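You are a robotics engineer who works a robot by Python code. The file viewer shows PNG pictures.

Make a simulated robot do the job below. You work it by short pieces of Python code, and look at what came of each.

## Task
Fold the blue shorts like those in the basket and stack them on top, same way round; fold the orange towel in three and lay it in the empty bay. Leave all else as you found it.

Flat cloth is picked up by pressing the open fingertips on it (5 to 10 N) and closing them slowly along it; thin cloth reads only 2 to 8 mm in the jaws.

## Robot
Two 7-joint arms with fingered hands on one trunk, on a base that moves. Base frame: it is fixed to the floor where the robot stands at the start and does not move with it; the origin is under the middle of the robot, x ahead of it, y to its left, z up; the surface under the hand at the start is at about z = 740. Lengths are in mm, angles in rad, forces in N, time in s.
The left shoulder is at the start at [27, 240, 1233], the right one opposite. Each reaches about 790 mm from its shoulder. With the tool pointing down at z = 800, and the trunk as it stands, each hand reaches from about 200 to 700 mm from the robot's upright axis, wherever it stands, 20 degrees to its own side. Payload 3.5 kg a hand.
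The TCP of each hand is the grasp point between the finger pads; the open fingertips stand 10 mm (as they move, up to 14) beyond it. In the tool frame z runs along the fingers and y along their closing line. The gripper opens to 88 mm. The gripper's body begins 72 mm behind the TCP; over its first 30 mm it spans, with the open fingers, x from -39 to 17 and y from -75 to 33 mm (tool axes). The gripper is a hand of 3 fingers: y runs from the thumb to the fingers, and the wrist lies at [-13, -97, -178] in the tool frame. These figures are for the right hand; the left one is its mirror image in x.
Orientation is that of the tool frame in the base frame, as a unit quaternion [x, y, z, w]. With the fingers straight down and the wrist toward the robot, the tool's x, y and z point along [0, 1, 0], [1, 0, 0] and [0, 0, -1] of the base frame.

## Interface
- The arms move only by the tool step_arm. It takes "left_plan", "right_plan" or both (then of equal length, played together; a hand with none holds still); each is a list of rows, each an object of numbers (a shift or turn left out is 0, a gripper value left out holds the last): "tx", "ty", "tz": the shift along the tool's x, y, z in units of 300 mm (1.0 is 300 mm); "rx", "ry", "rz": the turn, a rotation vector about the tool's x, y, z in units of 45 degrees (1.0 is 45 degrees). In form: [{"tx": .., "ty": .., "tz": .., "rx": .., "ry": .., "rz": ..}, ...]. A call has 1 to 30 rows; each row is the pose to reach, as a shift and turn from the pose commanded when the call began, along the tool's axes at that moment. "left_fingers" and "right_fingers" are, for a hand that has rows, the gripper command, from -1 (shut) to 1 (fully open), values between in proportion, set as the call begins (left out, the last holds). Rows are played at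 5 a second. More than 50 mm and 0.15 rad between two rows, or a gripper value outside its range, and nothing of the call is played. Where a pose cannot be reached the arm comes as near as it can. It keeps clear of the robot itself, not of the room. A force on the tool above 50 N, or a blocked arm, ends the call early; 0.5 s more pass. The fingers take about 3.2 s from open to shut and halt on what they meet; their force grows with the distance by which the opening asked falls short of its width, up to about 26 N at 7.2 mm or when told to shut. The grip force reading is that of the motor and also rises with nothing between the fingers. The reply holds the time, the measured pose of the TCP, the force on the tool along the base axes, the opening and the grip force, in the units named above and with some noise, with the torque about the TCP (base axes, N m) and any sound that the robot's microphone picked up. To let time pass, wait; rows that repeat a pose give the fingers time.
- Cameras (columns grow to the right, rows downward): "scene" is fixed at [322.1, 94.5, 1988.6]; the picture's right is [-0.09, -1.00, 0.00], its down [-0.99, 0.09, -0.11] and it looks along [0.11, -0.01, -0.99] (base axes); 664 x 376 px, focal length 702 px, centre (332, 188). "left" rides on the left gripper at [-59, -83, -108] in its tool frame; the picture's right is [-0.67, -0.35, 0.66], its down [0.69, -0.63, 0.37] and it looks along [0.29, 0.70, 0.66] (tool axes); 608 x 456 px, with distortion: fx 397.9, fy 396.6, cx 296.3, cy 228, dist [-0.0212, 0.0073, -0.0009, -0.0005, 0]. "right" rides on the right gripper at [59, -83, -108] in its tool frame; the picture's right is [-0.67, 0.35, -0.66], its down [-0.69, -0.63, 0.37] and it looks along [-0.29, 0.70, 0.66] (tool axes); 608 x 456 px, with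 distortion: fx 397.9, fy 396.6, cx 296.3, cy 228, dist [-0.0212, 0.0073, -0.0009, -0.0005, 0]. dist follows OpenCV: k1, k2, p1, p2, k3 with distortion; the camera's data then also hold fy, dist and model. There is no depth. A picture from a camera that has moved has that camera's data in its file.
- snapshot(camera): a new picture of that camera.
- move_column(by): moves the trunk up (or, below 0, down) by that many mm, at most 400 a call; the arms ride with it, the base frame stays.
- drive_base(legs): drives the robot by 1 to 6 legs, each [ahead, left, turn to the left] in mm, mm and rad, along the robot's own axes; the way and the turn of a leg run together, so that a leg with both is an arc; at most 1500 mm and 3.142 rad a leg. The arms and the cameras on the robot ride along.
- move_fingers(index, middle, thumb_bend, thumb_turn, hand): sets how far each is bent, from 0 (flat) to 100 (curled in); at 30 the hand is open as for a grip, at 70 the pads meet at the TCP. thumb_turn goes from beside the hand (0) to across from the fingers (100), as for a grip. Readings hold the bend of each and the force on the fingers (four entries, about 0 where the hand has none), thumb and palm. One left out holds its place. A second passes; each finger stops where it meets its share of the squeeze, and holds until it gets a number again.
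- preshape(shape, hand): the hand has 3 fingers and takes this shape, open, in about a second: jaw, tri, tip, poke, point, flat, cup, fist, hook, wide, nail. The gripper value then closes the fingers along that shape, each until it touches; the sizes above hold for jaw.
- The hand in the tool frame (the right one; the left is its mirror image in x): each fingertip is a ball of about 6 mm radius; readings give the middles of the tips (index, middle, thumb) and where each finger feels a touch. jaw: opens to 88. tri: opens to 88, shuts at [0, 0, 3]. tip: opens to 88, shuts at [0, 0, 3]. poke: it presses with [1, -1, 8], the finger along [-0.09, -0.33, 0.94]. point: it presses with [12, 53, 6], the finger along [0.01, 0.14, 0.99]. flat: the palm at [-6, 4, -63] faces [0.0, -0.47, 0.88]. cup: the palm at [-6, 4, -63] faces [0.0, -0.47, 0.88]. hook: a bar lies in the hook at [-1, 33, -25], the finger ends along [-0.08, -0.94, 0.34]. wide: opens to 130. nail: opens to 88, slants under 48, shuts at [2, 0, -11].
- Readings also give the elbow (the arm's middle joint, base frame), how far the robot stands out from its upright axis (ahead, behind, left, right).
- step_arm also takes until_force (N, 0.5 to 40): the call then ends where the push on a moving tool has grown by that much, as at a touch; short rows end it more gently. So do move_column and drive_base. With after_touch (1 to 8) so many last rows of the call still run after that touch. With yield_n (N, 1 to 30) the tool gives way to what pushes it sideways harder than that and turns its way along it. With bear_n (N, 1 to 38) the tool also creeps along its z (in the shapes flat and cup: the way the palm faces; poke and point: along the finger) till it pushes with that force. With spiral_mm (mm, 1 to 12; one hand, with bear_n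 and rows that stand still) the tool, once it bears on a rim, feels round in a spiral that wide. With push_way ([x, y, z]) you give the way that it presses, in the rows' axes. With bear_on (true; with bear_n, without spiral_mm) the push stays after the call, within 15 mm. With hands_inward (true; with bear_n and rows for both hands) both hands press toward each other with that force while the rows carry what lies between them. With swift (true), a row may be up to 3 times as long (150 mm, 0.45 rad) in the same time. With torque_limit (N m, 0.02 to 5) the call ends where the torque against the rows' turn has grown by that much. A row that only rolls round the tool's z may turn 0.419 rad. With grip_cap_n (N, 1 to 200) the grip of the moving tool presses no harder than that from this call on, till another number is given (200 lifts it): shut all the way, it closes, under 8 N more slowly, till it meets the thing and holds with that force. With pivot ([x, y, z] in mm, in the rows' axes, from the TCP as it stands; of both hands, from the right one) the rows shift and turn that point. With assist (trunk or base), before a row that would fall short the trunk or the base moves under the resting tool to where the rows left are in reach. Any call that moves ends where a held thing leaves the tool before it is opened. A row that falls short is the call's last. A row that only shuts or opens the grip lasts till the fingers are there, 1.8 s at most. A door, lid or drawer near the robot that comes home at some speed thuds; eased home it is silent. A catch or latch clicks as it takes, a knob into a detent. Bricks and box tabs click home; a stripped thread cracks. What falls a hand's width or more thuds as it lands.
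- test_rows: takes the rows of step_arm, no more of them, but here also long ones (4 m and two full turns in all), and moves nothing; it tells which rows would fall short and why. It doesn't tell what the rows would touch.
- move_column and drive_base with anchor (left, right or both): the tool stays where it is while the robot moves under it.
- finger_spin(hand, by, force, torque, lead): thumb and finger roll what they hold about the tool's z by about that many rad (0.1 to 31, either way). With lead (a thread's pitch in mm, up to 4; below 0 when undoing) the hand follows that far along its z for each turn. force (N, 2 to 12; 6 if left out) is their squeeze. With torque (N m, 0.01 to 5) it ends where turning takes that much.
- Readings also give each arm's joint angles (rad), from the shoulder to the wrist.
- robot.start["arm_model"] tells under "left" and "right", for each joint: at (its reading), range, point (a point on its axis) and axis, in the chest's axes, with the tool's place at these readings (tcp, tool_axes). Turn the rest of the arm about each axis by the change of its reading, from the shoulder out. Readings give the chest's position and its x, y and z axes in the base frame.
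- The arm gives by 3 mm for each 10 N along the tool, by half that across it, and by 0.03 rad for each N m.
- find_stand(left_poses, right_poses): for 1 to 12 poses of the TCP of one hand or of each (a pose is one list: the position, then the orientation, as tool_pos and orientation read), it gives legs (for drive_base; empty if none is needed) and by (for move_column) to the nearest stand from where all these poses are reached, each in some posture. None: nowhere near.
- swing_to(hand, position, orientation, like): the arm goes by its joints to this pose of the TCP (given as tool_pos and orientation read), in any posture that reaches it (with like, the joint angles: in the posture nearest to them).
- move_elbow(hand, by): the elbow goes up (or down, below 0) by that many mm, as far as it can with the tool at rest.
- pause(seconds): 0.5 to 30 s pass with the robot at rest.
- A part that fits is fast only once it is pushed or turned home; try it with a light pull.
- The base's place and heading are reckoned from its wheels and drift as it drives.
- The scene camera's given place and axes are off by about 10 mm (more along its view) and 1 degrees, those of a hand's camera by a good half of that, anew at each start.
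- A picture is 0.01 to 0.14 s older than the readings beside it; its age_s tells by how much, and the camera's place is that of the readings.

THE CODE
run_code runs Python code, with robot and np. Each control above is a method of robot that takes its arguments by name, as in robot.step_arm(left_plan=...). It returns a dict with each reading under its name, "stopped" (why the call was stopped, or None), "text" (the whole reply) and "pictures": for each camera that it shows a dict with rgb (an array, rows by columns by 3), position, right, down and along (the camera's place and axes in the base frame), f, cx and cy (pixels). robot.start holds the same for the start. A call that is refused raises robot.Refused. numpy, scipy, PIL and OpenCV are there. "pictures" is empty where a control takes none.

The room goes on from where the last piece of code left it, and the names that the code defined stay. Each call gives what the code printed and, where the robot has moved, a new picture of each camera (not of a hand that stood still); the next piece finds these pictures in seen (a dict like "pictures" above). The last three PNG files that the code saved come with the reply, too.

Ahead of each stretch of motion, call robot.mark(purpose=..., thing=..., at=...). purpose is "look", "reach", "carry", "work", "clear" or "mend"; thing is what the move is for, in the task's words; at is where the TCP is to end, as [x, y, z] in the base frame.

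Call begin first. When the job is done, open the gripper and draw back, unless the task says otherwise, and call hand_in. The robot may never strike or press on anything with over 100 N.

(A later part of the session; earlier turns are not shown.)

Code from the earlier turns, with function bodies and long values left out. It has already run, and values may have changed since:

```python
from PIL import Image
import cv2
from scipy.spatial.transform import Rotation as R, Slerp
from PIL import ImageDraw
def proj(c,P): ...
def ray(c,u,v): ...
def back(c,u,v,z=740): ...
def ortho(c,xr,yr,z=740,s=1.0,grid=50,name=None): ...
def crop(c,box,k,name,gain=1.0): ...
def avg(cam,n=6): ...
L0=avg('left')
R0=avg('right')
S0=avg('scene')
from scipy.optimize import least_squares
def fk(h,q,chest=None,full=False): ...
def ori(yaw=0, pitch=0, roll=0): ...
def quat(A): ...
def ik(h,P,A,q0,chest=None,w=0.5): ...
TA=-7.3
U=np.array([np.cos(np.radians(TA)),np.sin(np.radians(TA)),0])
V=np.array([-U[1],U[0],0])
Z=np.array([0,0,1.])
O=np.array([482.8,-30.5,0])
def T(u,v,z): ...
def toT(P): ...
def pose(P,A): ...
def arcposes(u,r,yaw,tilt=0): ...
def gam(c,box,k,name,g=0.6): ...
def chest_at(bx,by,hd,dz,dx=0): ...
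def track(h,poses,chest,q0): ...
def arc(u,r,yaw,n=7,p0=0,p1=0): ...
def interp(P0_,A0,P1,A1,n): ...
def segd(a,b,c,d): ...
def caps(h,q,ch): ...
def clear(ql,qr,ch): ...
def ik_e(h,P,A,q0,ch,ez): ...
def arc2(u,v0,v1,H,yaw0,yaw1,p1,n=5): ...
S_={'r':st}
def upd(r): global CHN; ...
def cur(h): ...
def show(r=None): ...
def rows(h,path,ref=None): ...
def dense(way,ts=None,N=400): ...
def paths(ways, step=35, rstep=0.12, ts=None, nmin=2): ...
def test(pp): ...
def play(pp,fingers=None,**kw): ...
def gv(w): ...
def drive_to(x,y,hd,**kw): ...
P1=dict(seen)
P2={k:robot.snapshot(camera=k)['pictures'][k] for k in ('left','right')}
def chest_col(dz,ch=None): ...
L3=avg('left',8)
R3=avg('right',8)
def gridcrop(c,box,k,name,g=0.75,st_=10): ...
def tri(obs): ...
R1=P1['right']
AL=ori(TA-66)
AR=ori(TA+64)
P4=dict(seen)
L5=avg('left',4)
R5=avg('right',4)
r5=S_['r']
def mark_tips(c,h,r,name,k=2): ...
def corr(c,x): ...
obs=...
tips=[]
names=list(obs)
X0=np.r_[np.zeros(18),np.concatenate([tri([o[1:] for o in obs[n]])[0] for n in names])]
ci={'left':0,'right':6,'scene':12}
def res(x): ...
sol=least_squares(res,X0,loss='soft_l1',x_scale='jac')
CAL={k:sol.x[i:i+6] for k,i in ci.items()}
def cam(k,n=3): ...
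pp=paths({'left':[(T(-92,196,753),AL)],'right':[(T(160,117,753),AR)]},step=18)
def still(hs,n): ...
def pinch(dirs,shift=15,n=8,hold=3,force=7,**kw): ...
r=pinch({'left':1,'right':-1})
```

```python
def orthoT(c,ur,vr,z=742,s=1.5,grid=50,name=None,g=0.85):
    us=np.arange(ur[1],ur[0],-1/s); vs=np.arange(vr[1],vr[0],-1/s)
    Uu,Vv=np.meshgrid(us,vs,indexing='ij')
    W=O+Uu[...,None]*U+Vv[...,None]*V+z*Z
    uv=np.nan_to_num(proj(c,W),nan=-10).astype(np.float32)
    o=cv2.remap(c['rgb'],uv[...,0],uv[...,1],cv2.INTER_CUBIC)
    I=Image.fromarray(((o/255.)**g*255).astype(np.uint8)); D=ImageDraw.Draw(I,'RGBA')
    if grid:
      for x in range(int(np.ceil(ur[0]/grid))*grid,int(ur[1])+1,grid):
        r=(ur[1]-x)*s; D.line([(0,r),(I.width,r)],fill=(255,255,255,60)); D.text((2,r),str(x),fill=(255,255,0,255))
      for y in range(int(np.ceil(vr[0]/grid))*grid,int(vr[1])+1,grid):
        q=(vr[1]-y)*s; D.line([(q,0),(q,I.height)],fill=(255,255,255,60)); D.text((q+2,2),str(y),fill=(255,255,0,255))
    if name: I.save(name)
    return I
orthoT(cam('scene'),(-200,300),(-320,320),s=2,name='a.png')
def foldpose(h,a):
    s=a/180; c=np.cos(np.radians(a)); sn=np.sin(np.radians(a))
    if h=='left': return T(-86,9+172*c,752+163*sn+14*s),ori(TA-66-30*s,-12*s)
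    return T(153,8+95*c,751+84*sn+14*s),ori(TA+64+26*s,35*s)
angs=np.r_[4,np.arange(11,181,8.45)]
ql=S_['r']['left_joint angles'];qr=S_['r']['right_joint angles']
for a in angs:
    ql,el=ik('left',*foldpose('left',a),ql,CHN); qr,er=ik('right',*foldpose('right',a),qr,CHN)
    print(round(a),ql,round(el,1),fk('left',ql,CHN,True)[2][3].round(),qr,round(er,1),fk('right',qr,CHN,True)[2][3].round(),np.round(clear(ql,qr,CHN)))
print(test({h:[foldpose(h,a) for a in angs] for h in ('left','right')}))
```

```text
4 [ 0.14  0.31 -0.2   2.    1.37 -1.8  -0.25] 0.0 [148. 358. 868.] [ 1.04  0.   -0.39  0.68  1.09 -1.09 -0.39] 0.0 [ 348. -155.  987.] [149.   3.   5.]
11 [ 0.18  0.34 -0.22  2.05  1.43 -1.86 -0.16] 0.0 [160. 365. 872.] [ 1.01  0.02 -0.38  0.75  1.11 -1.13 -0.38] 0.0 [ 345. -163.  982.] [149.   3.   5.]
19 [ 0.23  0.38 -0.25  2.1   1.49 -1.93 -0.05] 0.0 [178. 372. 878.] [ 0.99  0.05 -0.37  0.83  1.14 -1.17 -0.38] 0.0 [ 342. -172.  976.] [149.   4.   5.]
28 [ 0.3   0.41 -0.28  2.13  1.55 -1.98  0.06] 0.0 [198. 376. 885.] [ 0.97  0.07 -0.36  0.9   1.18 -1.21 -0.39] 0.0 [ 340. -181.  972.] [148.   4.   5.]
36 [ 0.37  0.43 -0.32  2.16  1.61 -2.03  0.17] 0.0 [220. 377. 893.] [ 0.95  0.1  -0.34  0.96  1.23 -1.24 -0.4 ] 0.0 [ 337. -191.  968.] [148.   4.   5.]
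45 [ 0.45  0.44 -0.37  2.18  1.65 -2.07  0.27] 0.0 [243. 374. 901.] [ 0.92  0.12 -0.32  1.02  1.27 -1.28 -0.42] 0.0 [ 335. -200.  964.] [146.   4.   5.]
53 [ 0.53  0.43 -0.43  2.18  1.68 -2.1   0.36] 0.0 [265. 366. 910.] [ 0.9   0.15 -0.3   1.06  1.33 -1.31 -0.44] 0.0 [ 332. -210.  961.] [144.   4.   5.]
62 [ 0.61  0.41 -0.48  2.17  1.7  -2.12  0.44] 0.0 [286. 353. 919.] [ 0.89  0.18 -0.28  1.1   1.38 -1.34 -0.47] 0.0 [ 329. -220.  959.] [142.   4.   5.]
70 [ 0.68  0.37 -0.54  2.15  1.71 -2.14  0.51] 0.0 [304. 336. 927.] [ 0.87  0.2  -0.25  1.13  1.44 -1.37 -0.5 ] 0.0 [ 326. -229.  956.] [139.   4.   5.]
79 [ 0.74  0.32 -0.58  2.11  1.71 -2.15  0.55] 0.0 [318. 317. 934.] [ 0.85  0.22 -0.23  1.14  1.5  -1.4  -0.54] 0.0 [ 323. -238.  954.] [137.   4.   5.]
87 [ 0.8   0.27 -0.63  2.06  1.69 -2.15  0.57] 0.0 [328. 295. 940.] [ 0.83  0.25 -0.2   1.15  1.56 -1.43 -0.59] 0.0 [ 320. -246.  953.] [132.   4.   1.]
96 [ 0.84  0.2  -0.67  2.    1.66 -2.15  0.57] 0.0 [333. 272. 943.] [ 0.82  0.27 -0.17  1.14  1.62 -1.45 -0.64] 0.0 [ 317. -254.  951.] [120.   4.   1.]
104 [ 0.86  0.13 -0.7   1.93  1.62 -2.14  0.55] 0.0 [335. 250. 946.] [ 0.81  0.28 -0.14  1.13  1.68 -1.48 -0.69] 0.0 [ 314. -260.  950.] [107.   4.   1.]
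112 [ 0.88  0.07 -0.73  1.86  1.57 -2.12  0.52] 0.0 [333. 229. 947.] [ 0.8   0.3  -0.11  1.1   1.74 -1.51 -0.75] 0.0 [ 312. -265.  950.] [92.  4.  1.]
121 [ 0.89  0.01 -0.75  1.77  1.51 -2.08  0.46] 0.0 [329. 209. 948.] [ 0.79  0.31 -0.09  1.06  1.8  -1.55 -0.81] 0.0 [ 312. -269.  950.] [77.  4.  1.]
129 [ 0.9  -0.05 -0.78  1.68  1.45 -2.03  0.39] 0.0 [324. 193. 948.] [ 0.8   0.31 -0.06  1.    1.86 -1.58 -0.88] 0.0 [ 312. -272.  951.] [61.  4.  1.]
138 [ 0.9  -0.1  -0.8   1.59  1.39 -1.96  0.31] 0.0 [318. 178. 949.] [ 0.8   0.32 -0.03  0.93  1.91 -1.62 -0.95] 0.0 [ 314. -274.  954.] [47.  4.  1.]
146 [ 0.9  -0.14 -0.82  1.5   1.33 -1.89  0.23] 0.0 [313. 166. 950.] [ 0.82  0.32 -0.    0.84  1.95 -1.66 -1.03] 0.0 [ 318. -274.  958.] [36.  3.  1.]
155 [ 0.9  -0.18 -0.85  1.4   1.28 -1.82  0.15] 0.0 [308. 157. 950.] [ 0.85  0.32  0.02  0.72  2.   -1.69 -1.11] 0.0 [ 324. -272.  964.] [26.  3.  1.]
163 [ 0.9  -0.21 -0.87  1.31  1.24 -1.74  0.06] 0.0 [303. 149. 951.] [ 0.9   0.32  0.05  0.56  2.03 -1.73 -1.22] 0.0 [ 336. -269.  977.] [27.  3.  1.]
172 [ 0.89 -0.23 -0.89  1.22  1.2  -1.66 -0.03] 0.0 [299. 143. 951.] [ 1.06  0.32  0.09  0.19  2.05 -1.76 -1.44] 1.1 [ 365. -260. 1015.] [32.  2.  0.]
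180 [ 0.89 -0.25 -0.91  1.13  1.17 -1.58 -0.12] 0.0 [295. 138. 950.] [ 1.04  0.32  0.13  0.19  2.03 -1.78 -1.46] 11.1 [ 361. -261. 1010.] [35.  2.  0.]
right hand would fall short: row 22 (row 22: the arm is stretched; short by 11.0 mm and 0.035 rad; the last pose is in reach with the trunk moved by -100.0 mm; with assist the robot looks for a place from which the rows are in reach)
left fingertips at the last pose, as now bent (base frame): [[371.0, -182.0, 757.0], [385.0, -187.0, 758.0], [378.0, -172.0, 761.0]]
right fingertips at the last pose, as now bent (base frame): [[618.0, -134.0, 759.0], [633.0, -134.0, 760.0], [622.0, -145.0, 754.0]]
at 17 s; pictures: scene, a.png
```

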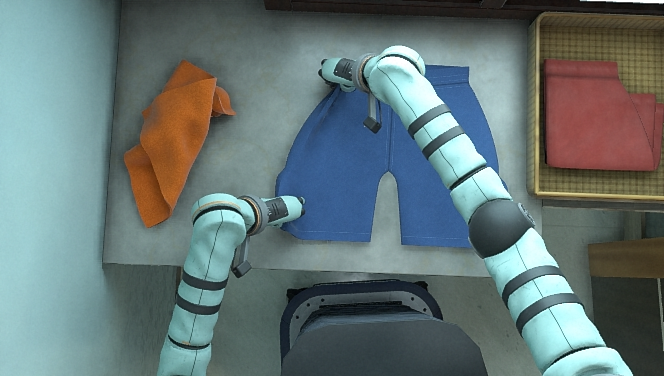

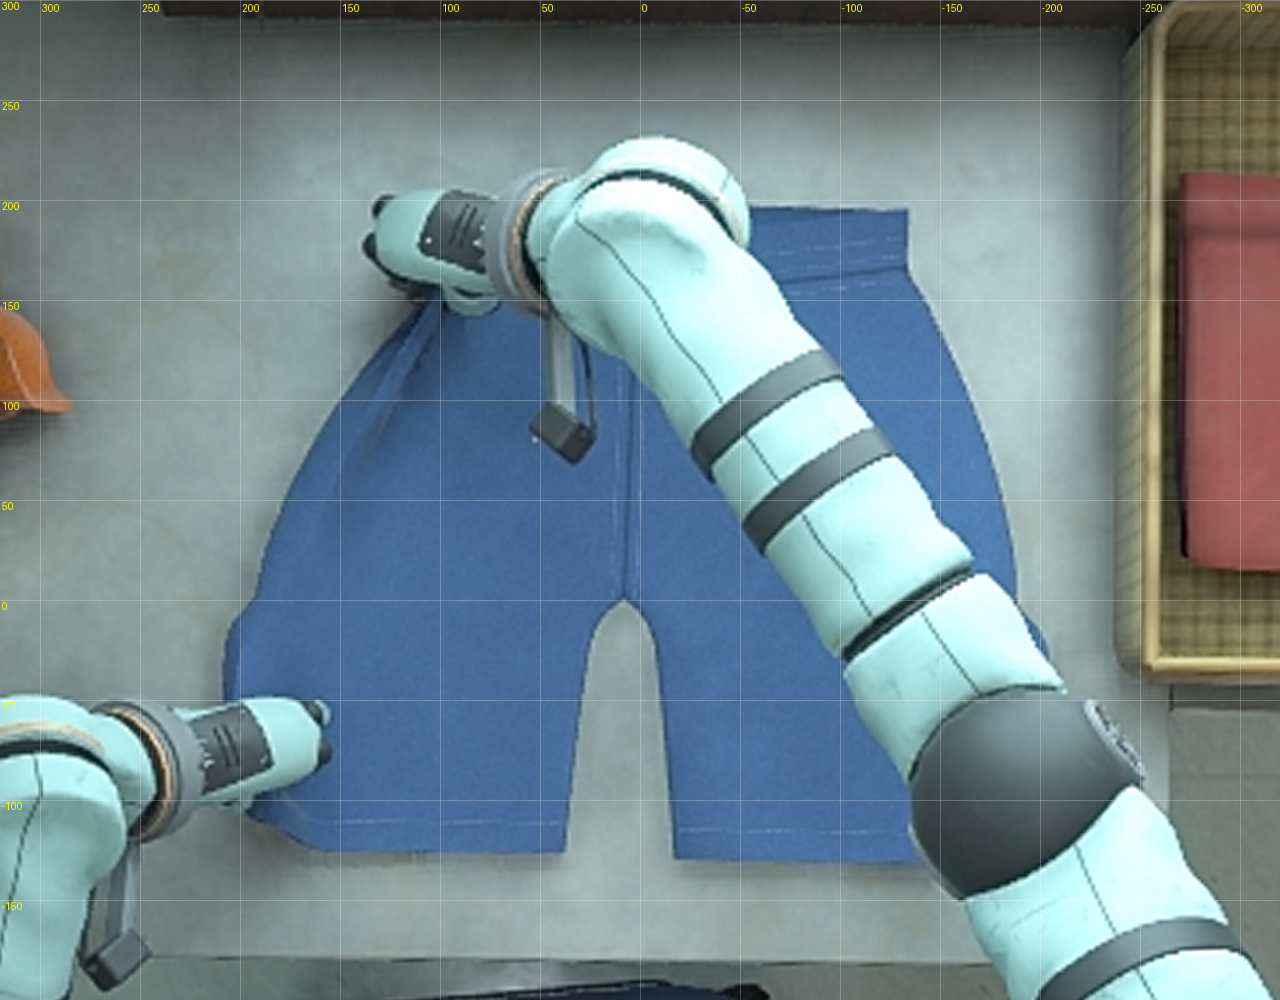

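```python
def foldpose(h,a):
    s=a/180; c=np.cos(np.radians(a)); sn=np.sin(np.radians(a))
    if h=='left': return T(-86-5*(1-c),10.5+170.5*c,752+163*sn+14*s),ori(TA-66-26*s,-14*s)
    return T(153-4*(1-c),8+95*c,751+84*sn+14*s),ori(TA+64+12*s,25*s)
print(test({h:[foldpose(h,a) for a in angs] for h in ('left','right')}))
a1=[4,11,19,28,37,46,55,64,73,82,90,96]
robot.mark(purpose='work',thing='blue shorts',at=foldpose('left',180)[0].tolist())
r=play({h:[foldpose(h,a) for a in a1] for h in ('left','right')}); show()
```

```text
every row is in reach
left fingertips at the last pose, as now bent (base frame): [[362.0, -178.0, 757.0], [376.0, -182.0, 758.0], [368.0, -168.0, 761.0]]
right fingertips at the last pose, as now bent (base frame): [[610.0, -133.0, 759.0], [625.0, -136.0, 759.0], [611.0, -144.0, 755.0]]
t 20.5 stopped None base [52.1, 35.9, -0.037] chest [61.9, 34.5, 1160.5] trunk [-237.0, 218.0]
  left [390.9, -25.2, 918.7] T [-92.  -6. 919.] F [1.2, 0.6, 0.2] w 0.0 gf 25.9 ff [0.0, 0.0, 0.1, 0.0, 0.0, 0.0] elb [335.0, 276.1, 946.0] q [0.843, 0.22, -0.703, 2.042, 1.649, -2.161, 0.654]
  right [628.9, -51.4, 839.3] T [148.  -2. 839.] F [-0.4, 0.0, 1.1] w 0.0 gf 26.5 ff [0.0, 0.0, 0.0, 0.1, 0.1, 0.0] elb [311.0, -283.0, 954.0] q [0.799, 0.38, -0.377, 1.309, 1.503, -1.292, -0.372]
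at 21 s; pictures: scene, right, left
```

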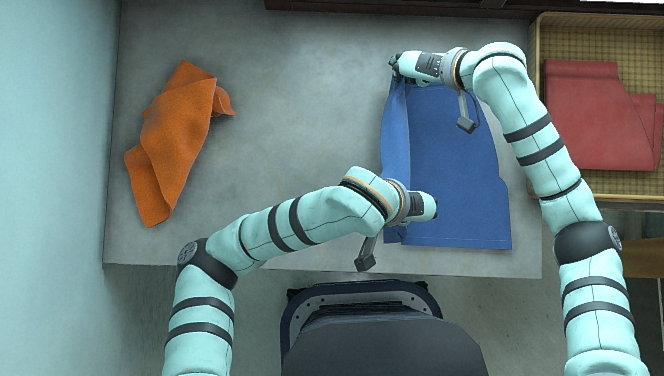

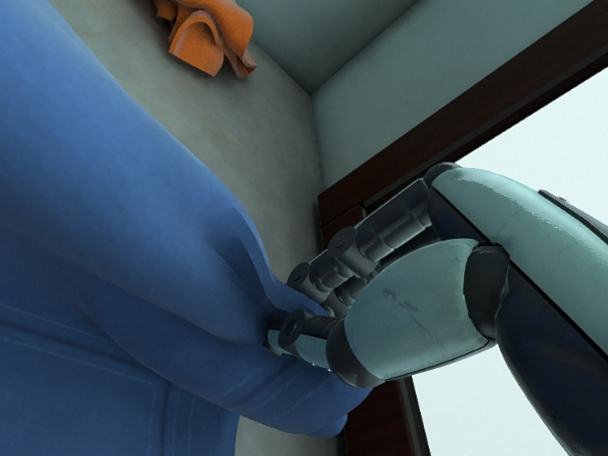

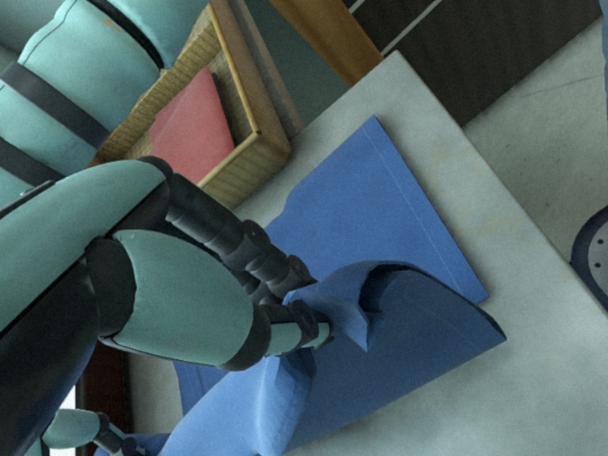

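```python
a2=[101,109,118,127,136,145,154,162,169,175]
r=play({h:[foldpose(h,a) for a in a2] for h in ('left','right')}); show()
orthoT(cam('scene'),(-200,300),(-320,150),s=2,name='a.png',z=748)
```

```text
t 23.2 stopped None base [52.1, 36.0, -0.037] chest [61.9, 33.3, 1160.0] trunk [-237.0, 218.0]
  left [366.9, -177.1, 778.8] T [ -96. -160.  779.] F [0.5, 0.5, 0.4] w 0.0 gf 25.9 ff [0.0, 0.0, 0.0, 0.1, 0.0, 0.1] elb [361.0, 158.0, 1009.0] q [1.204, -0.068, -1.311, 1.26, 1.433, -1.309, 0.201]
  right [616.4, -134.6, 771.2] T [146. -86. 771.] F [-0.7, -1.6, 0.0] w 0.0 gf 25.8 ff [0.1, 0.1, 0.0, 0.0, 0.1, 0.0] elb [282.0, -299.0, 934.0] q [0.677, 0.393, -0.162, 1.025, 1.885, -1.36, -1.002]
at 23 s; pictures: scene, right, left, a.png
```

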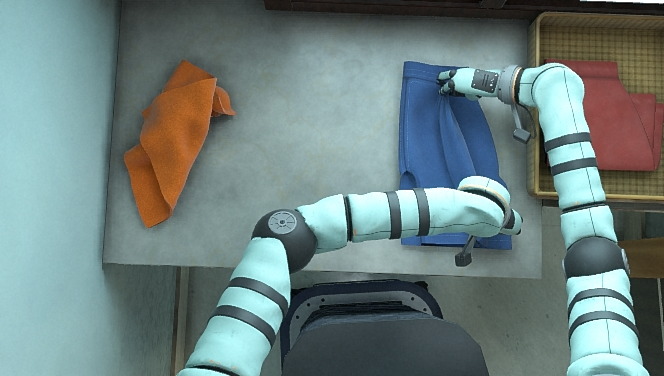

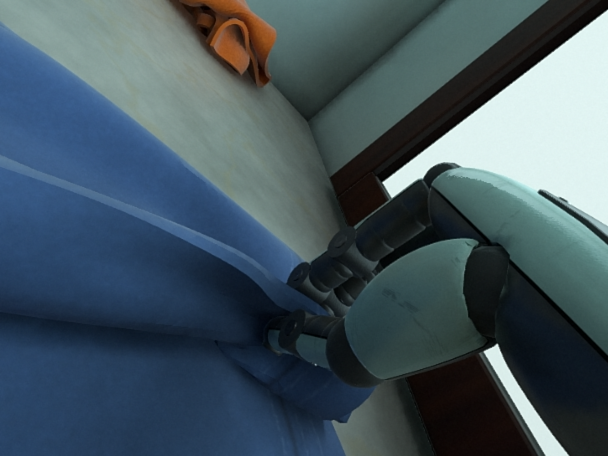

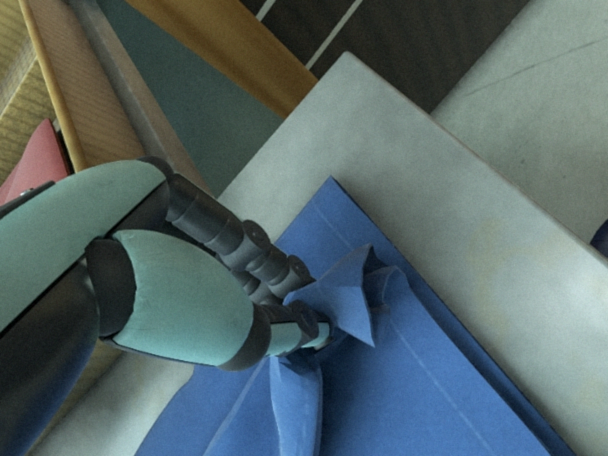

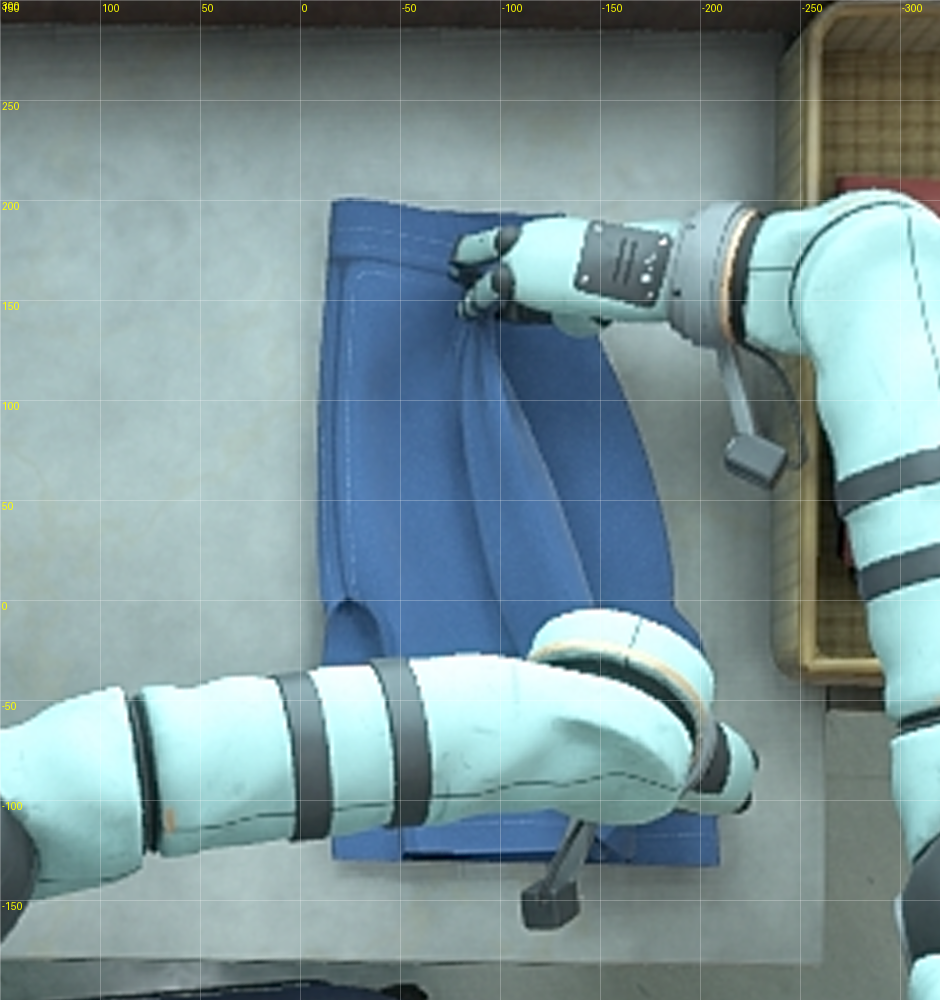

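```python
Al=cur('left')[1];Ar=cur('right')[1]
pp=paths({'left':[(T(-97,-145,788),Al),(T(-98,-130,775),Al)],'right':[(T(146,-76,778),Ar),(T(146,-66,769),Ar)]},step=12)
robot.mark(purpose='work',thing='blue shorts',at=T(-98,-130,775).tolist())
r=play(pp); show()
orthoT(cam('scene'),(-200,300),(-320,150),s=2,name='a.png',z=748)
```

```text
t 24.6 stopped None base [52.1, 36.0, -0.037] chest [61.7, 33.6, 1160.5] trunk [-237.0, 218.0]
  left [368.8, -146.9, 775.3] T [ -98. -130.  775.] F [1.9, -1.0, 2.1] w 0.0 gf 25.5 ff [0.0, 0.1, 0.0, 0.0, 0.0, 0.0] elb [376.0, 188.0, 1015.0] q [1.222, 0.045, -1.377, 1.389, 1.447, -1.257, 0.237]
  right [619.1, -115.0, 769.5] T [146. -66. 770.] F [0.1, -1.9, 2.0] w 0.0 gf 26.0 ff [0.1, 0.0, 0.0, 0.0, 0.1, 0.0] elb [285.0, -289.0, 933.0] q [0.689, 0.36, -0.18, 1.016, 1.85, -1.325, -0.998]
at 25 s; pictures: scene, right, left, a.png
```

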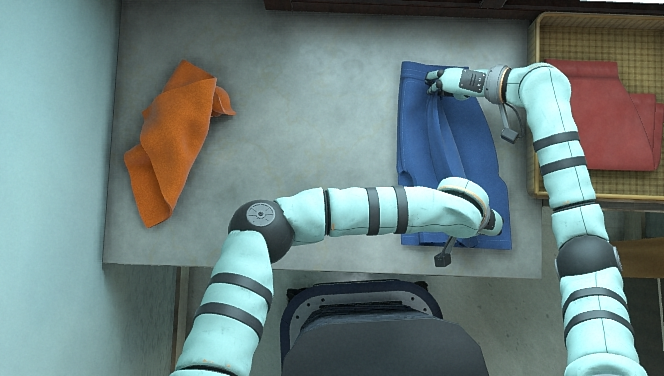

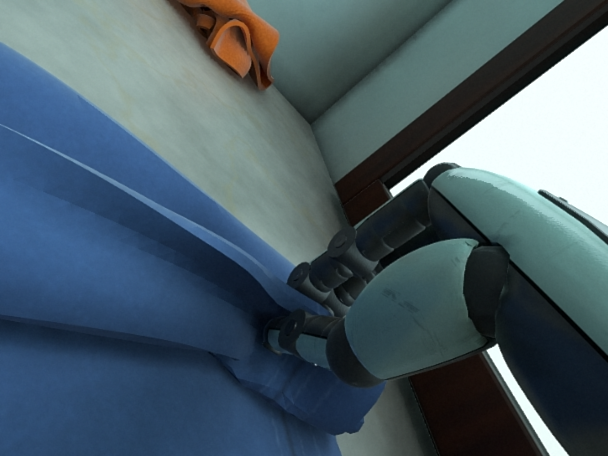

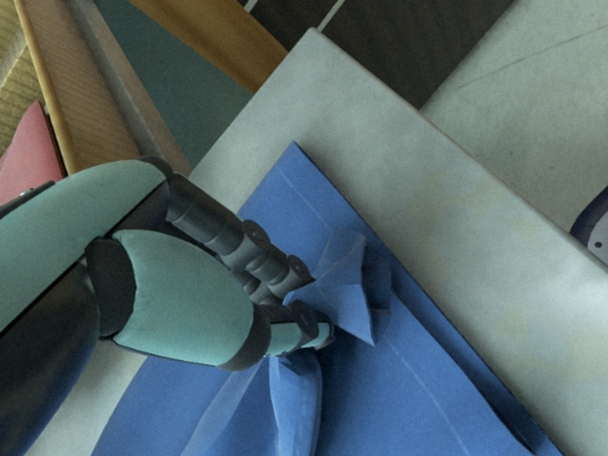

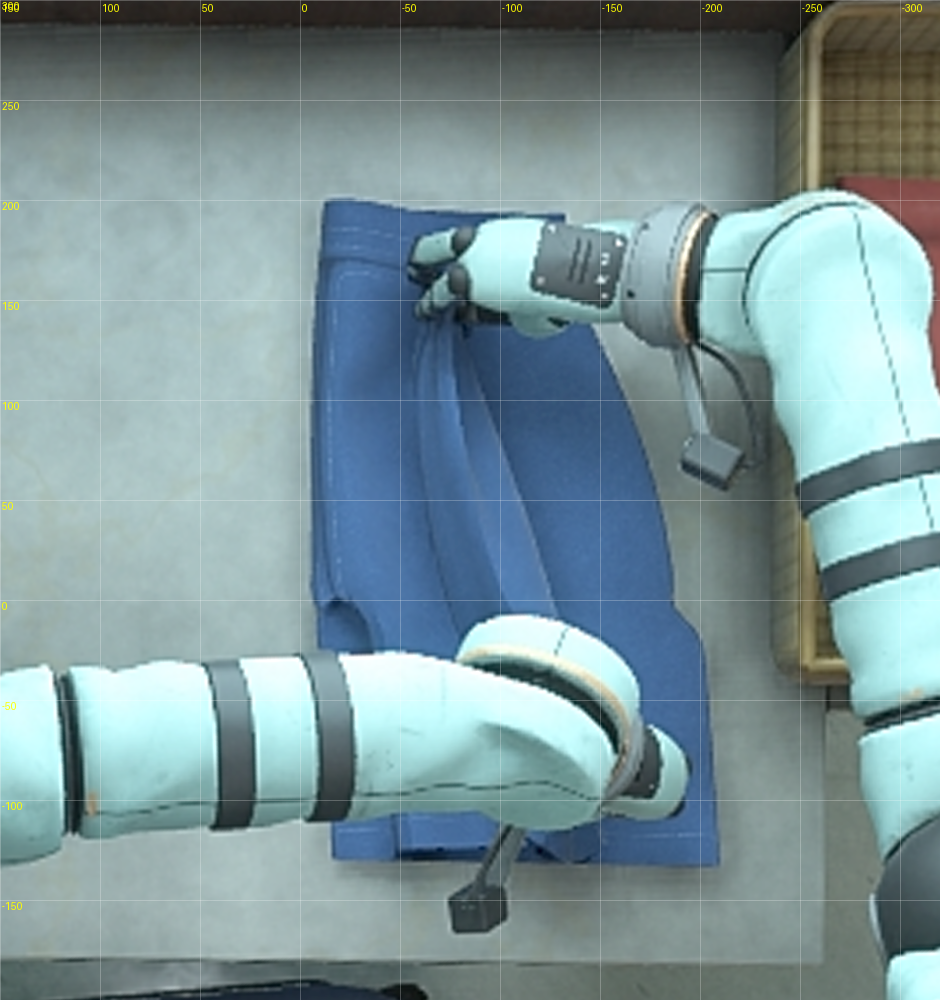

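```python
def AA(h,s): return foldpose(h,180*s)[1]
wl=[(T(-96,-100,830),AA('left',.9)),(T(-94,-50,880),AA('left',.75)),(T(-92,12,897),AA('left',.6))]
wr=[(T(147,-50,797),AA('right',.9)),(T(148,-22,818),AA('right',.75)),(T(149,14,826),AA('right',.6))]
robot.mark(purpose='mend',thing='blue shorts',at=T(-98,-126,778).tolist())
r=play(paths({'left':wl,'right':wr},step=28,ts=[0,.33,.66,1])); show()
orthoT(cam('scene'),(-200,300),(-320,150),s=2,name='a.png',z=748)
```

```text
t 27.0 stopped None base [52.1, 36.0, -0.037] chest [62.1, 34.5, 1160.5] trunk [-237.0, 218.0]
  left [393.0, -6.0, 897.3] T [-92.  13. 897.] F [-0.2, -0.7, 1.2] w 0.0 gf 26.2 ff [0.1, 0.0, 0.0, 0.1, 0.0, 0.1] elb [406.0, 351.0, 1081.0] q [1.274, 0.635, -1.22, 2.068, 1.588, -1.344, 0.518]
  right [632.5, -34.5, 826.2] T [149.  15. 826.] F [1.2, -0.2, -2.5] w 0.0 gf 26.0 ff [0.0, 0.0, 0.1, 0.0, 0.0, 0.1] elb [312.0, -269.0, 951.0] q [0.805, 0.333, -0.379, 1.237, 1.511, -1.236, -0.471]
at 27 s; pictures: scene, right, left, a.png
```

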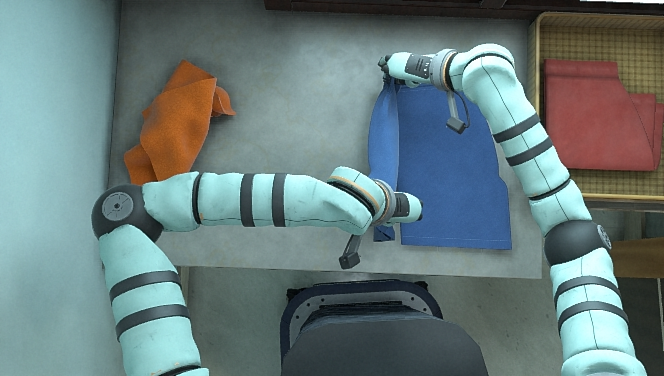

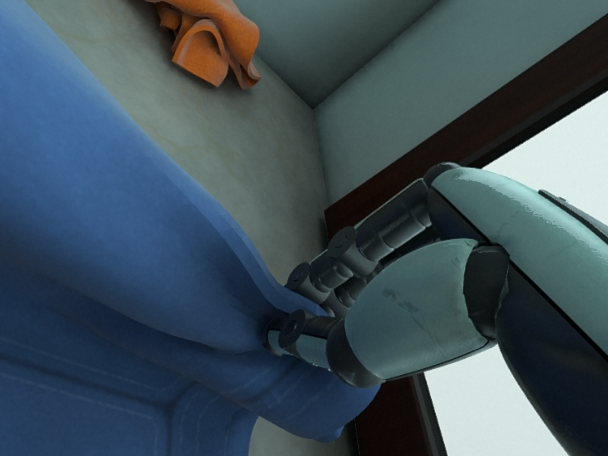

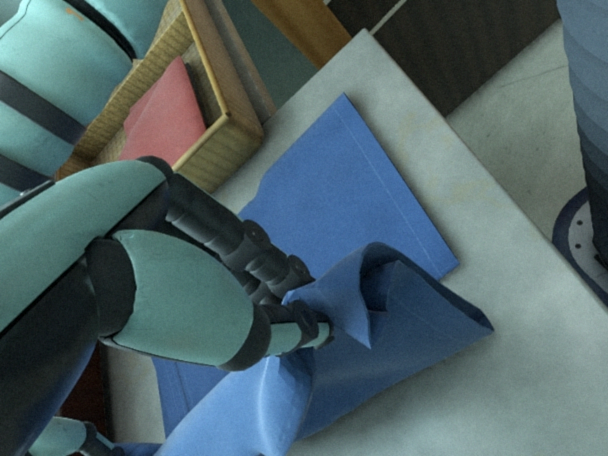

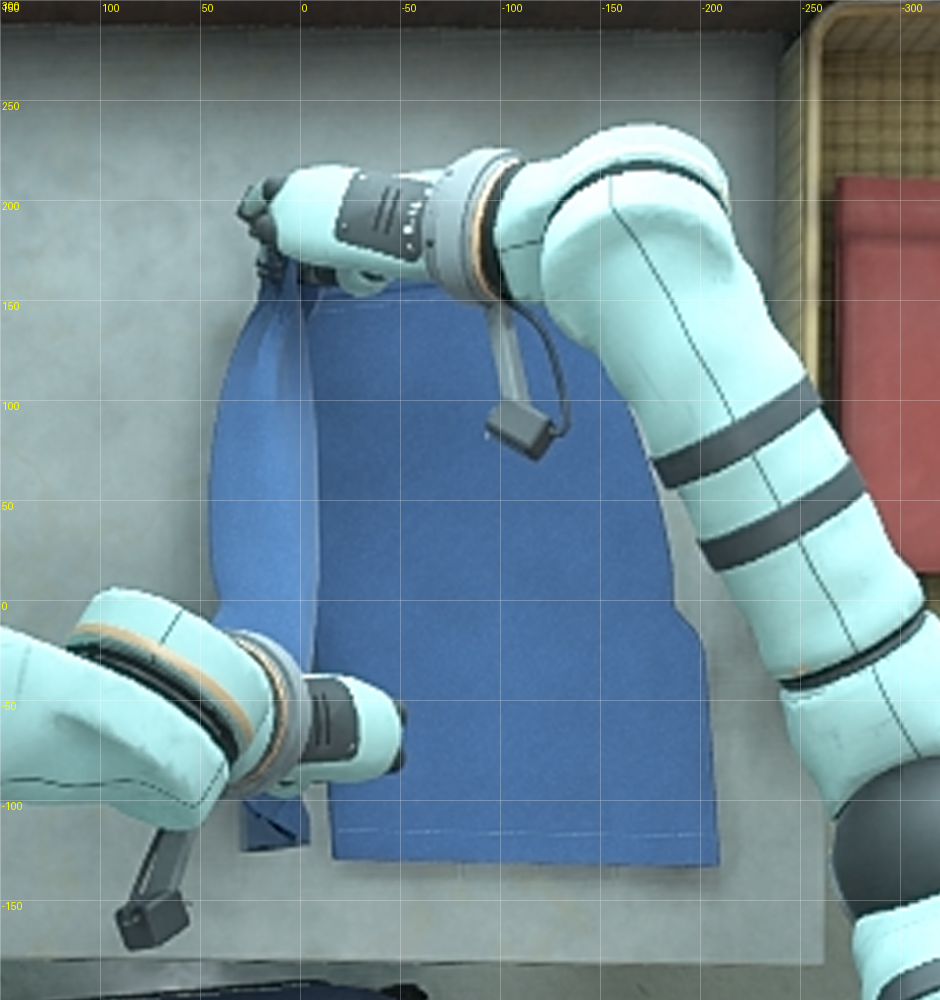

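```python
wl=[(T(-95,-35,893),AA('left',.68)),(T(-97,-78,868),AA('left',.78)),(T(-98,-109,830),AA('left',.88)),(T(-99,-127,779),AA('left',.97))]
wr=[(T(148,-12,825),AA('right',.68)),(T(147,-37,815),AA('right',.78)),(T(147,-54,798),AA('right',.88)),(T(147,-64,771),AA('right',.97))]
robot.mark(purpose='work',thing='blue shorts',at=T(-99,-127,779).tolist())
r=play(paths({'left':wl,'right':wr},step=24,ts=[0,.25,.5,.75,1])); show()
orthoT(cam('scene'),(-200,300),(-320,150),s=2,name='a.png',z=748)
```

```text
t 29.4 stopped None base [52.1, 36.0, -0.037] chest [61.8, 33.5, 1160.4] trunk [-237.0, 218.0]
  left [369.2, -145.8, 779.6] T [ -98. -129.  780.] F [0.7, 0.2, 2.2] w 0.0 gf 26.2 ff [0.0, 0.0, 0.1, 0.0, 0.1, 0.1] elb [379.0, 190.0, 1019.0] q [1.237, 0.056, -1.384, 1.407, 1.452, -1.251, 0.258]
  right [619.8, -113.0, 770.9] T [146. -64. 771.] F [0.2, -1.3, 0.5] w 0.0 gf 26.0 ff [0.0, 0.1, 0.0, 0.0, 0.0, 0.0] elb [285.0, -290.0, 934.0] q [0.689, 0.367, -0.199, 1.031, 1.843, -1.302, -0.983]
at 29 s; pictures: scene, right, left, a.png
```

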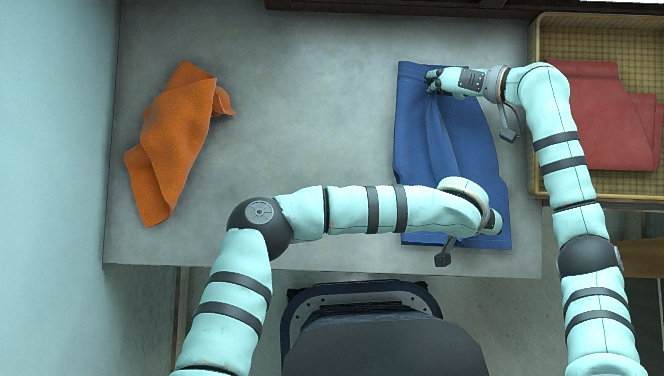

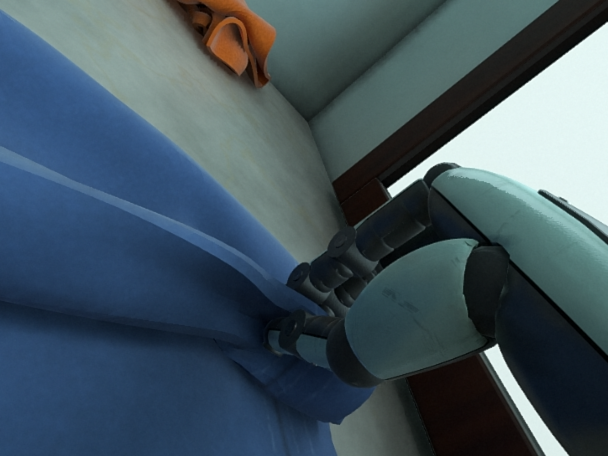

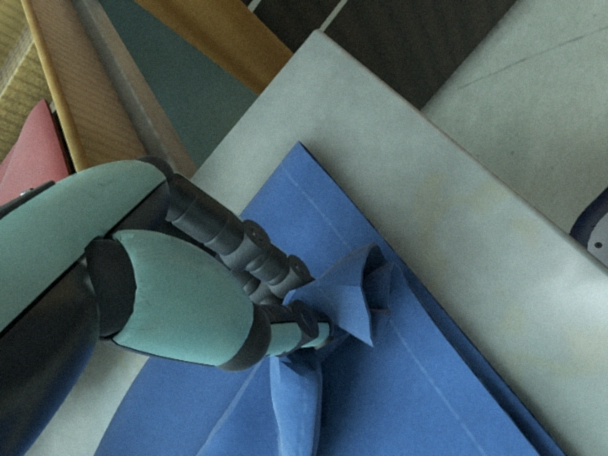

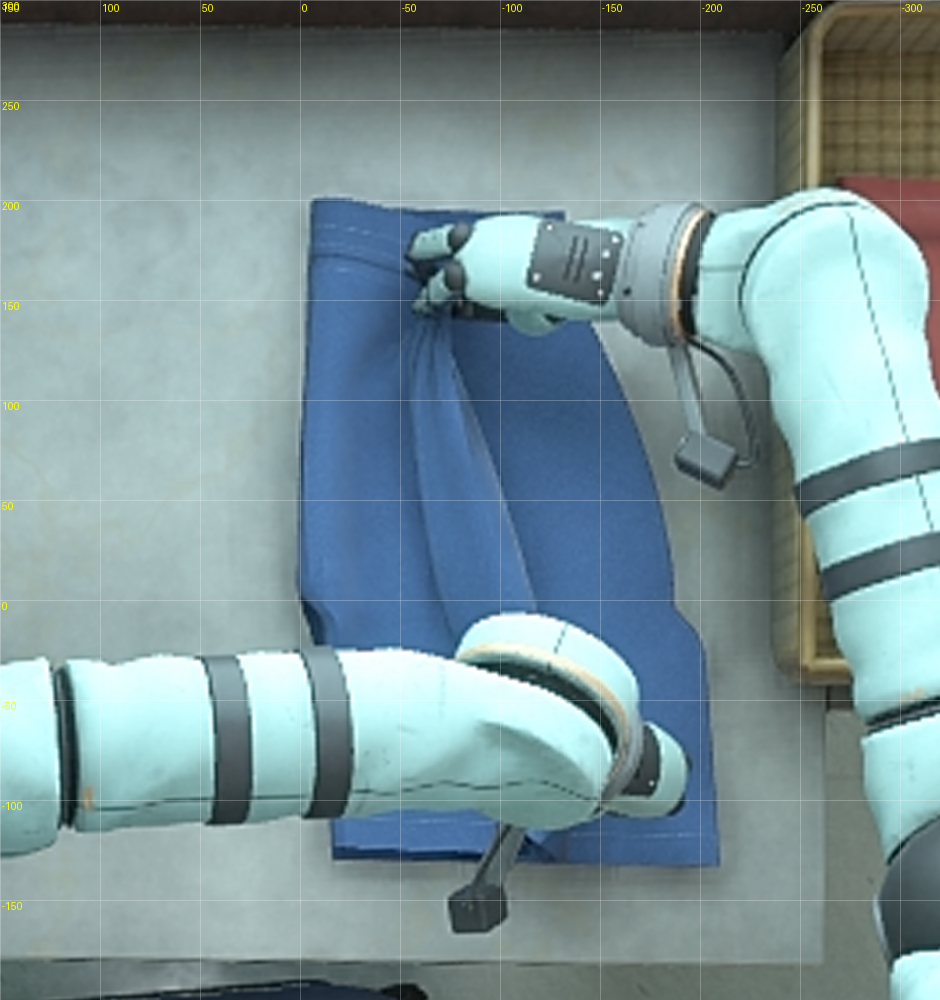

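```python
Pl,Al=cur('left');Pr,Ar=cur('right')
dv=[0,3,7,12,18,26,36,47,58,67,73]; dz=[0,0,0,0,0,1,3,7,14,24,34]
pp={'left':[(Pl-V*d+Z*z,Al) for d,z in zip(dv,dz)],'right':[(Pr-V*d*0.85+Z*z,Ar) for d,z in zip(dv,dz)]}
print(test(pp))
robot.mark(purpose='clear',thing='blue shorts',at=pp['left'][-1][0].tolist())
r=play(pp,fingers={'left':gv(60),'right':gv(60)}); show()
orthoT(cam('scene'),(-200,300),(-320,150),s=2,name='a.png',z=748)
```

```text
every row is in reach
left fingertips at the last pose, as now bent (base frame): [[355.0, -220.0, 809.0], [369.0, -222.0, 810.0], [361.0, -209.0, 813.0]]
right fingertips at the last pose, as now bent (base frame): [[609.0, -172.0, 802.0], [623.0, -177.0, 801.0], [610.0, -183.0, 797.0]]
t 32.9 stopped None base [52.1, 36.0, -0.037] chest [62.3, 33.0, 1159.6] trunk [-237.0, 218.0]
  left [360.3, -217.7, 813.4] T [ -98. -201.  813.] F [-0.4, 0.1, 0.2] w 60.8 gf 0.1 ff [0.1, 0.1, 0.0, 0.2, 0.0, 0.0] elb [374.0, 112.0, 1086.0] q [1.534, -0.143, -1.513, 1.15, 1.689, -1.075, 0.227]
  right [613.3, -174.8, 804.3] T [ 148. -127.  804.] F [1.7, -1.4, -0.6] w 60.8 gf 0.0 ff [0.0, 0.0, 0.1, 0.1, 0.0, 0.0] elb [275.0, -330.0, 944.0] q [0.66, 0.501, -0.152, 1.122, 1.962, -1.426, -0.902]
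at 33 s; pictures: scene, right, left, a.png
```

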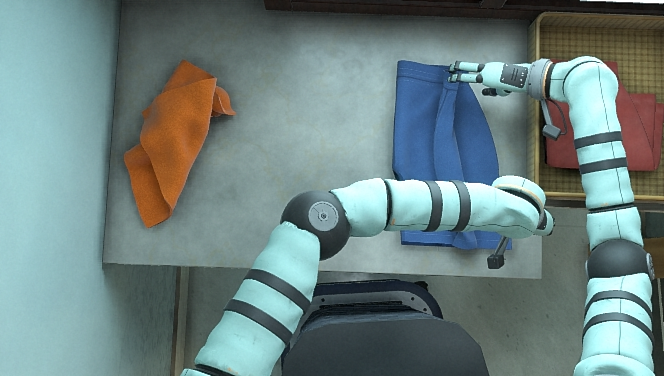

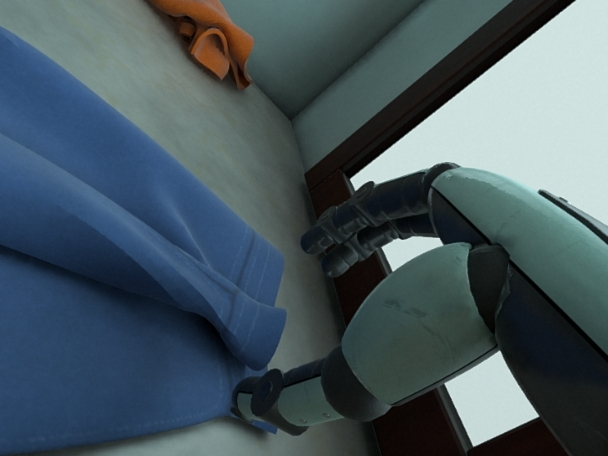

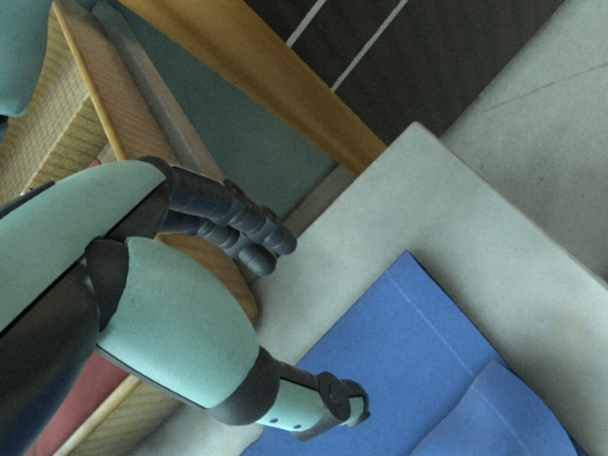

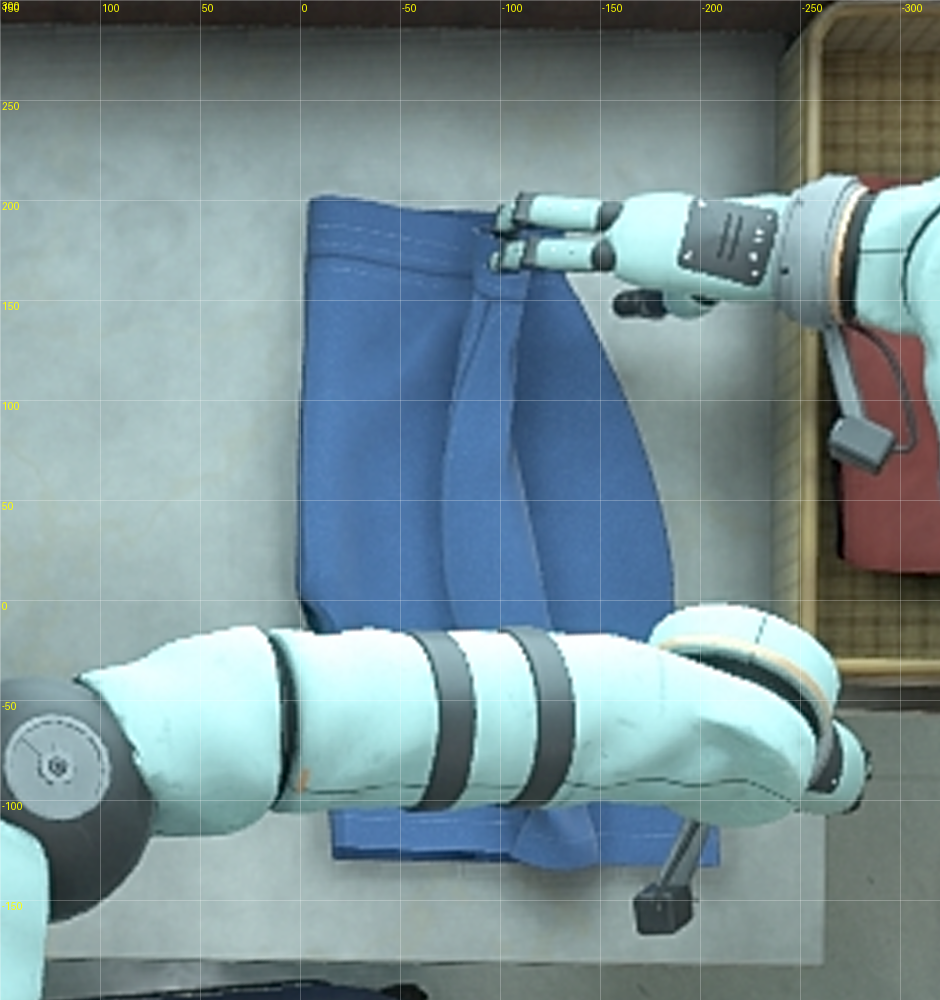

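```python
Sc=cam('scene');Rc=cam('right');Lc=cam('left')
def epi(cA,pts,cB,zs,name,k=2,z0=748):
    I=Image.fromarray(((cB['rgb']/255.)**0.7*255).astype(np.uint8)).resize((cB['rgb'].shape[1]*k,cB['rgb'].shape[0]*k),Image.BICUBIC);D=ImageDraw.Draw(I)
    for u,v in pts:
        W=T(u,v,z0); d=W-cA['position']
        for z in zs:
            q=(proj(cB,W+d*(z-z0)/d[2])+.5)*k
            if np.isfinite(q).all():
                D.ellipse([q[0]-2,q[1]-2,q[0]+2,q[1]+2],fill=(255,0,0) if z%10 else (255,255,0))
                if z==zs[0]: D.text((q[0]+4,q[1]),f'{u},{v}',fill=(255,255,255))
    I.save(name)
epi(Sc,[(50,-71),(75,-73),(100,-76),(150,-86),(50,-112),(100,-106),(50,0),(100,-1),(198,-4),(100,-166)],Rc,[740,745,750,755,760,765,770,775,780],'a.png')
```

```text
at 33 s; pictures: a.png
```

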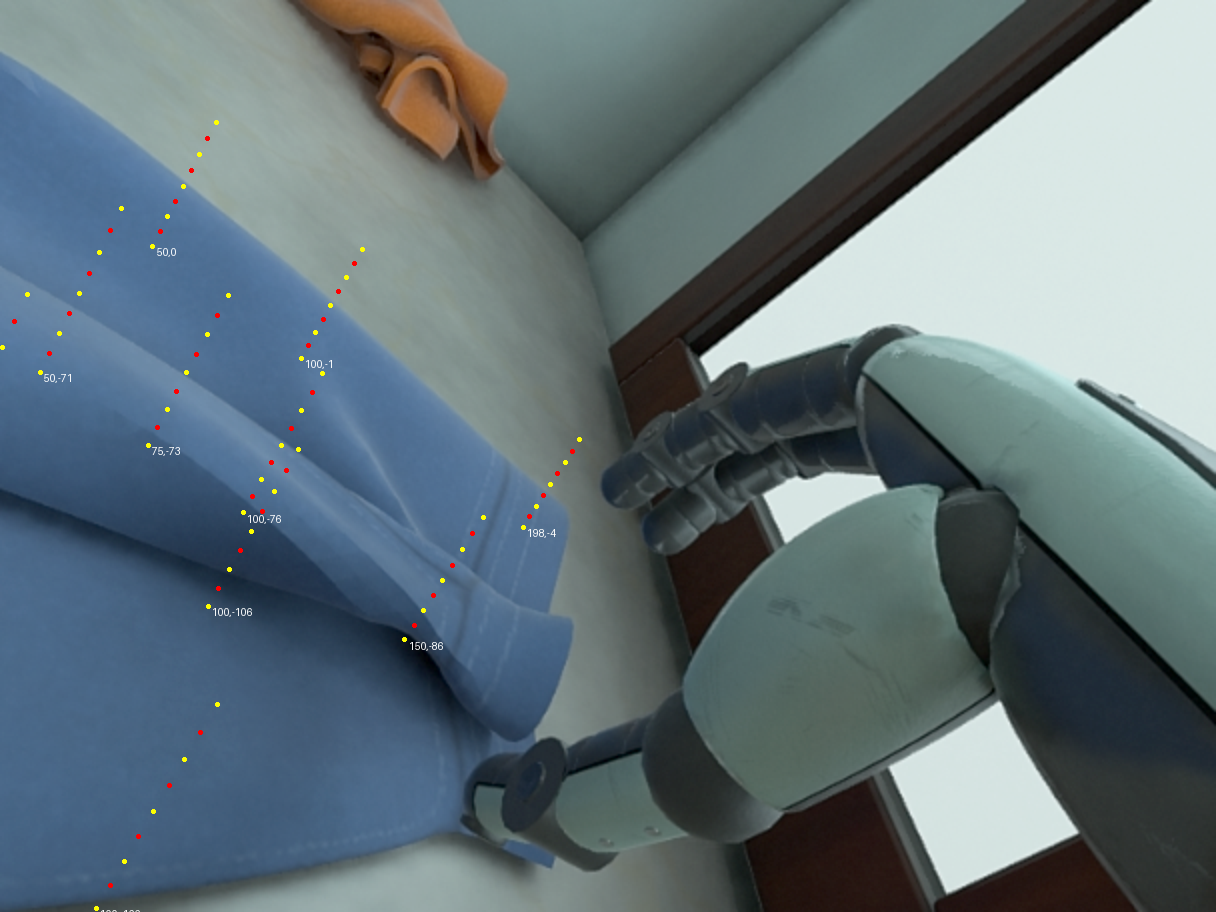

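```python
print(ori(0,0,10)[:,2], ori(0,10,0)[:,2])
def sim(pp,verbose=True):
    ql=S_['r']['left_joint angles'];qr=S_['r']['right_joint angles']; n=len(next(iter(pp.values()))); out=[]
    for i in range(n):
        el=er=0
        if 'left' in pp: ql,el=ik('left',*pp['left'][i],ql,CHN)
        if 'right' in pp: qr,er=ik('right',*pp['right'][i],qr,CHN)
        c=clear(ql,qr,CHN); out.append((c[0],i,c[1],c[2]))
        if verbose and (i%3==0 or i==n-1): print(i,np.round(ql,1),round(el,1),fk('left',ql,CHN,True)[2][3].round(),np.round(qr,1),round(er,1),fk('right',qr,CHN,True)[2][3].round(),np.round(c))
    print('min clearance',np.round(min(out)))
ARs=ori(TA+10,0,6); ALs=ori(TA-10,0,-6)
wl=[(T(-80,-90,850),ori(TA-65,-5)),(T(-35,50,850),ori(TA-35)),(T(5,125,825),ALs),(T(9,128,810),ALs)]
wr=[(T(115,-125,825),ori(TA+58,15)),(T(55,-85,820),ori(TA+30,5,3)),(T(14,-48,785),ARs),(T(10,-46,757),ARs)]
pp=paths({'left':wl,'right':wr},step=38,rstep=0.13,ts=[0,.3,.6,.87,1])
sim(pp); print(test(pp))
```

```text
[ 0.    0.17 -0.98] [ 0.17  0.   -0.98]
0 [ 1.5 -0.1 -1.5  1.3  1.6 -1.   0.3] 0.0 [ 389.  128. 1090.] [ 0.6  0.5 -0.2  1.2  1.9 -1.4 -0.8] 0.0 [ 270. -336.  940.] [37.  3.  1.]
3 [ 1.5  0.3 -1.5  1.8  1.2 -1.1  1. ] 0.0 [ 424.  243. 1097.] [ 0.5  0.6 -0.2  1.6  1.5 -1.2 -0.3] 0.0 [ 229. -355.  925.] [74.  4.  5.]
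6 [ 1.3  0.6 -1.5  2.1  1.  -1.2  1.4] 0.0 [ 410.  347. 1085.] [ 0.4  0.4 -0.2  1.9  1.  -1.4  0.3] 0.0 [ 199. -326.  896.] [78.  4.  5.]
9 [ 1.2  0.9 -1.4  2.1  0.9 -1.3  1.6] 0.0 [ 379.  414. 1080.] [ 0.3  0.2 -0.3  2.   0.7 -1.6  0.8] 0.0 [ 171. -263.  867.] [94.  5.  5.]
12 [ 1.1  0.9 -1.4  2.   0.8 -1.2  1.8] 0.0 [ 365.  425. 1059.] [ 0.2  0.1 -0.4  1.9  0.4 -1.6  0.9] 0.0 [ 144. -238.  858.] [78.  5.  5.]
min clearance [37.  0.  3.  1.]
every row is in reach
left fingertips at the last pose, as now bent (base frame): [[541.0, 80.0, 808.0], [545.0, 93.0, 807.0], [473.0, 106.0, 807.0]]
right fingertips at the last pose, as now bent (base frame): [[522.0, -70.0, 755.0], [522.0, -84.0, 754.0], [449.0, -79.0, 755.0]]
at 33 s; pictures: scene
```

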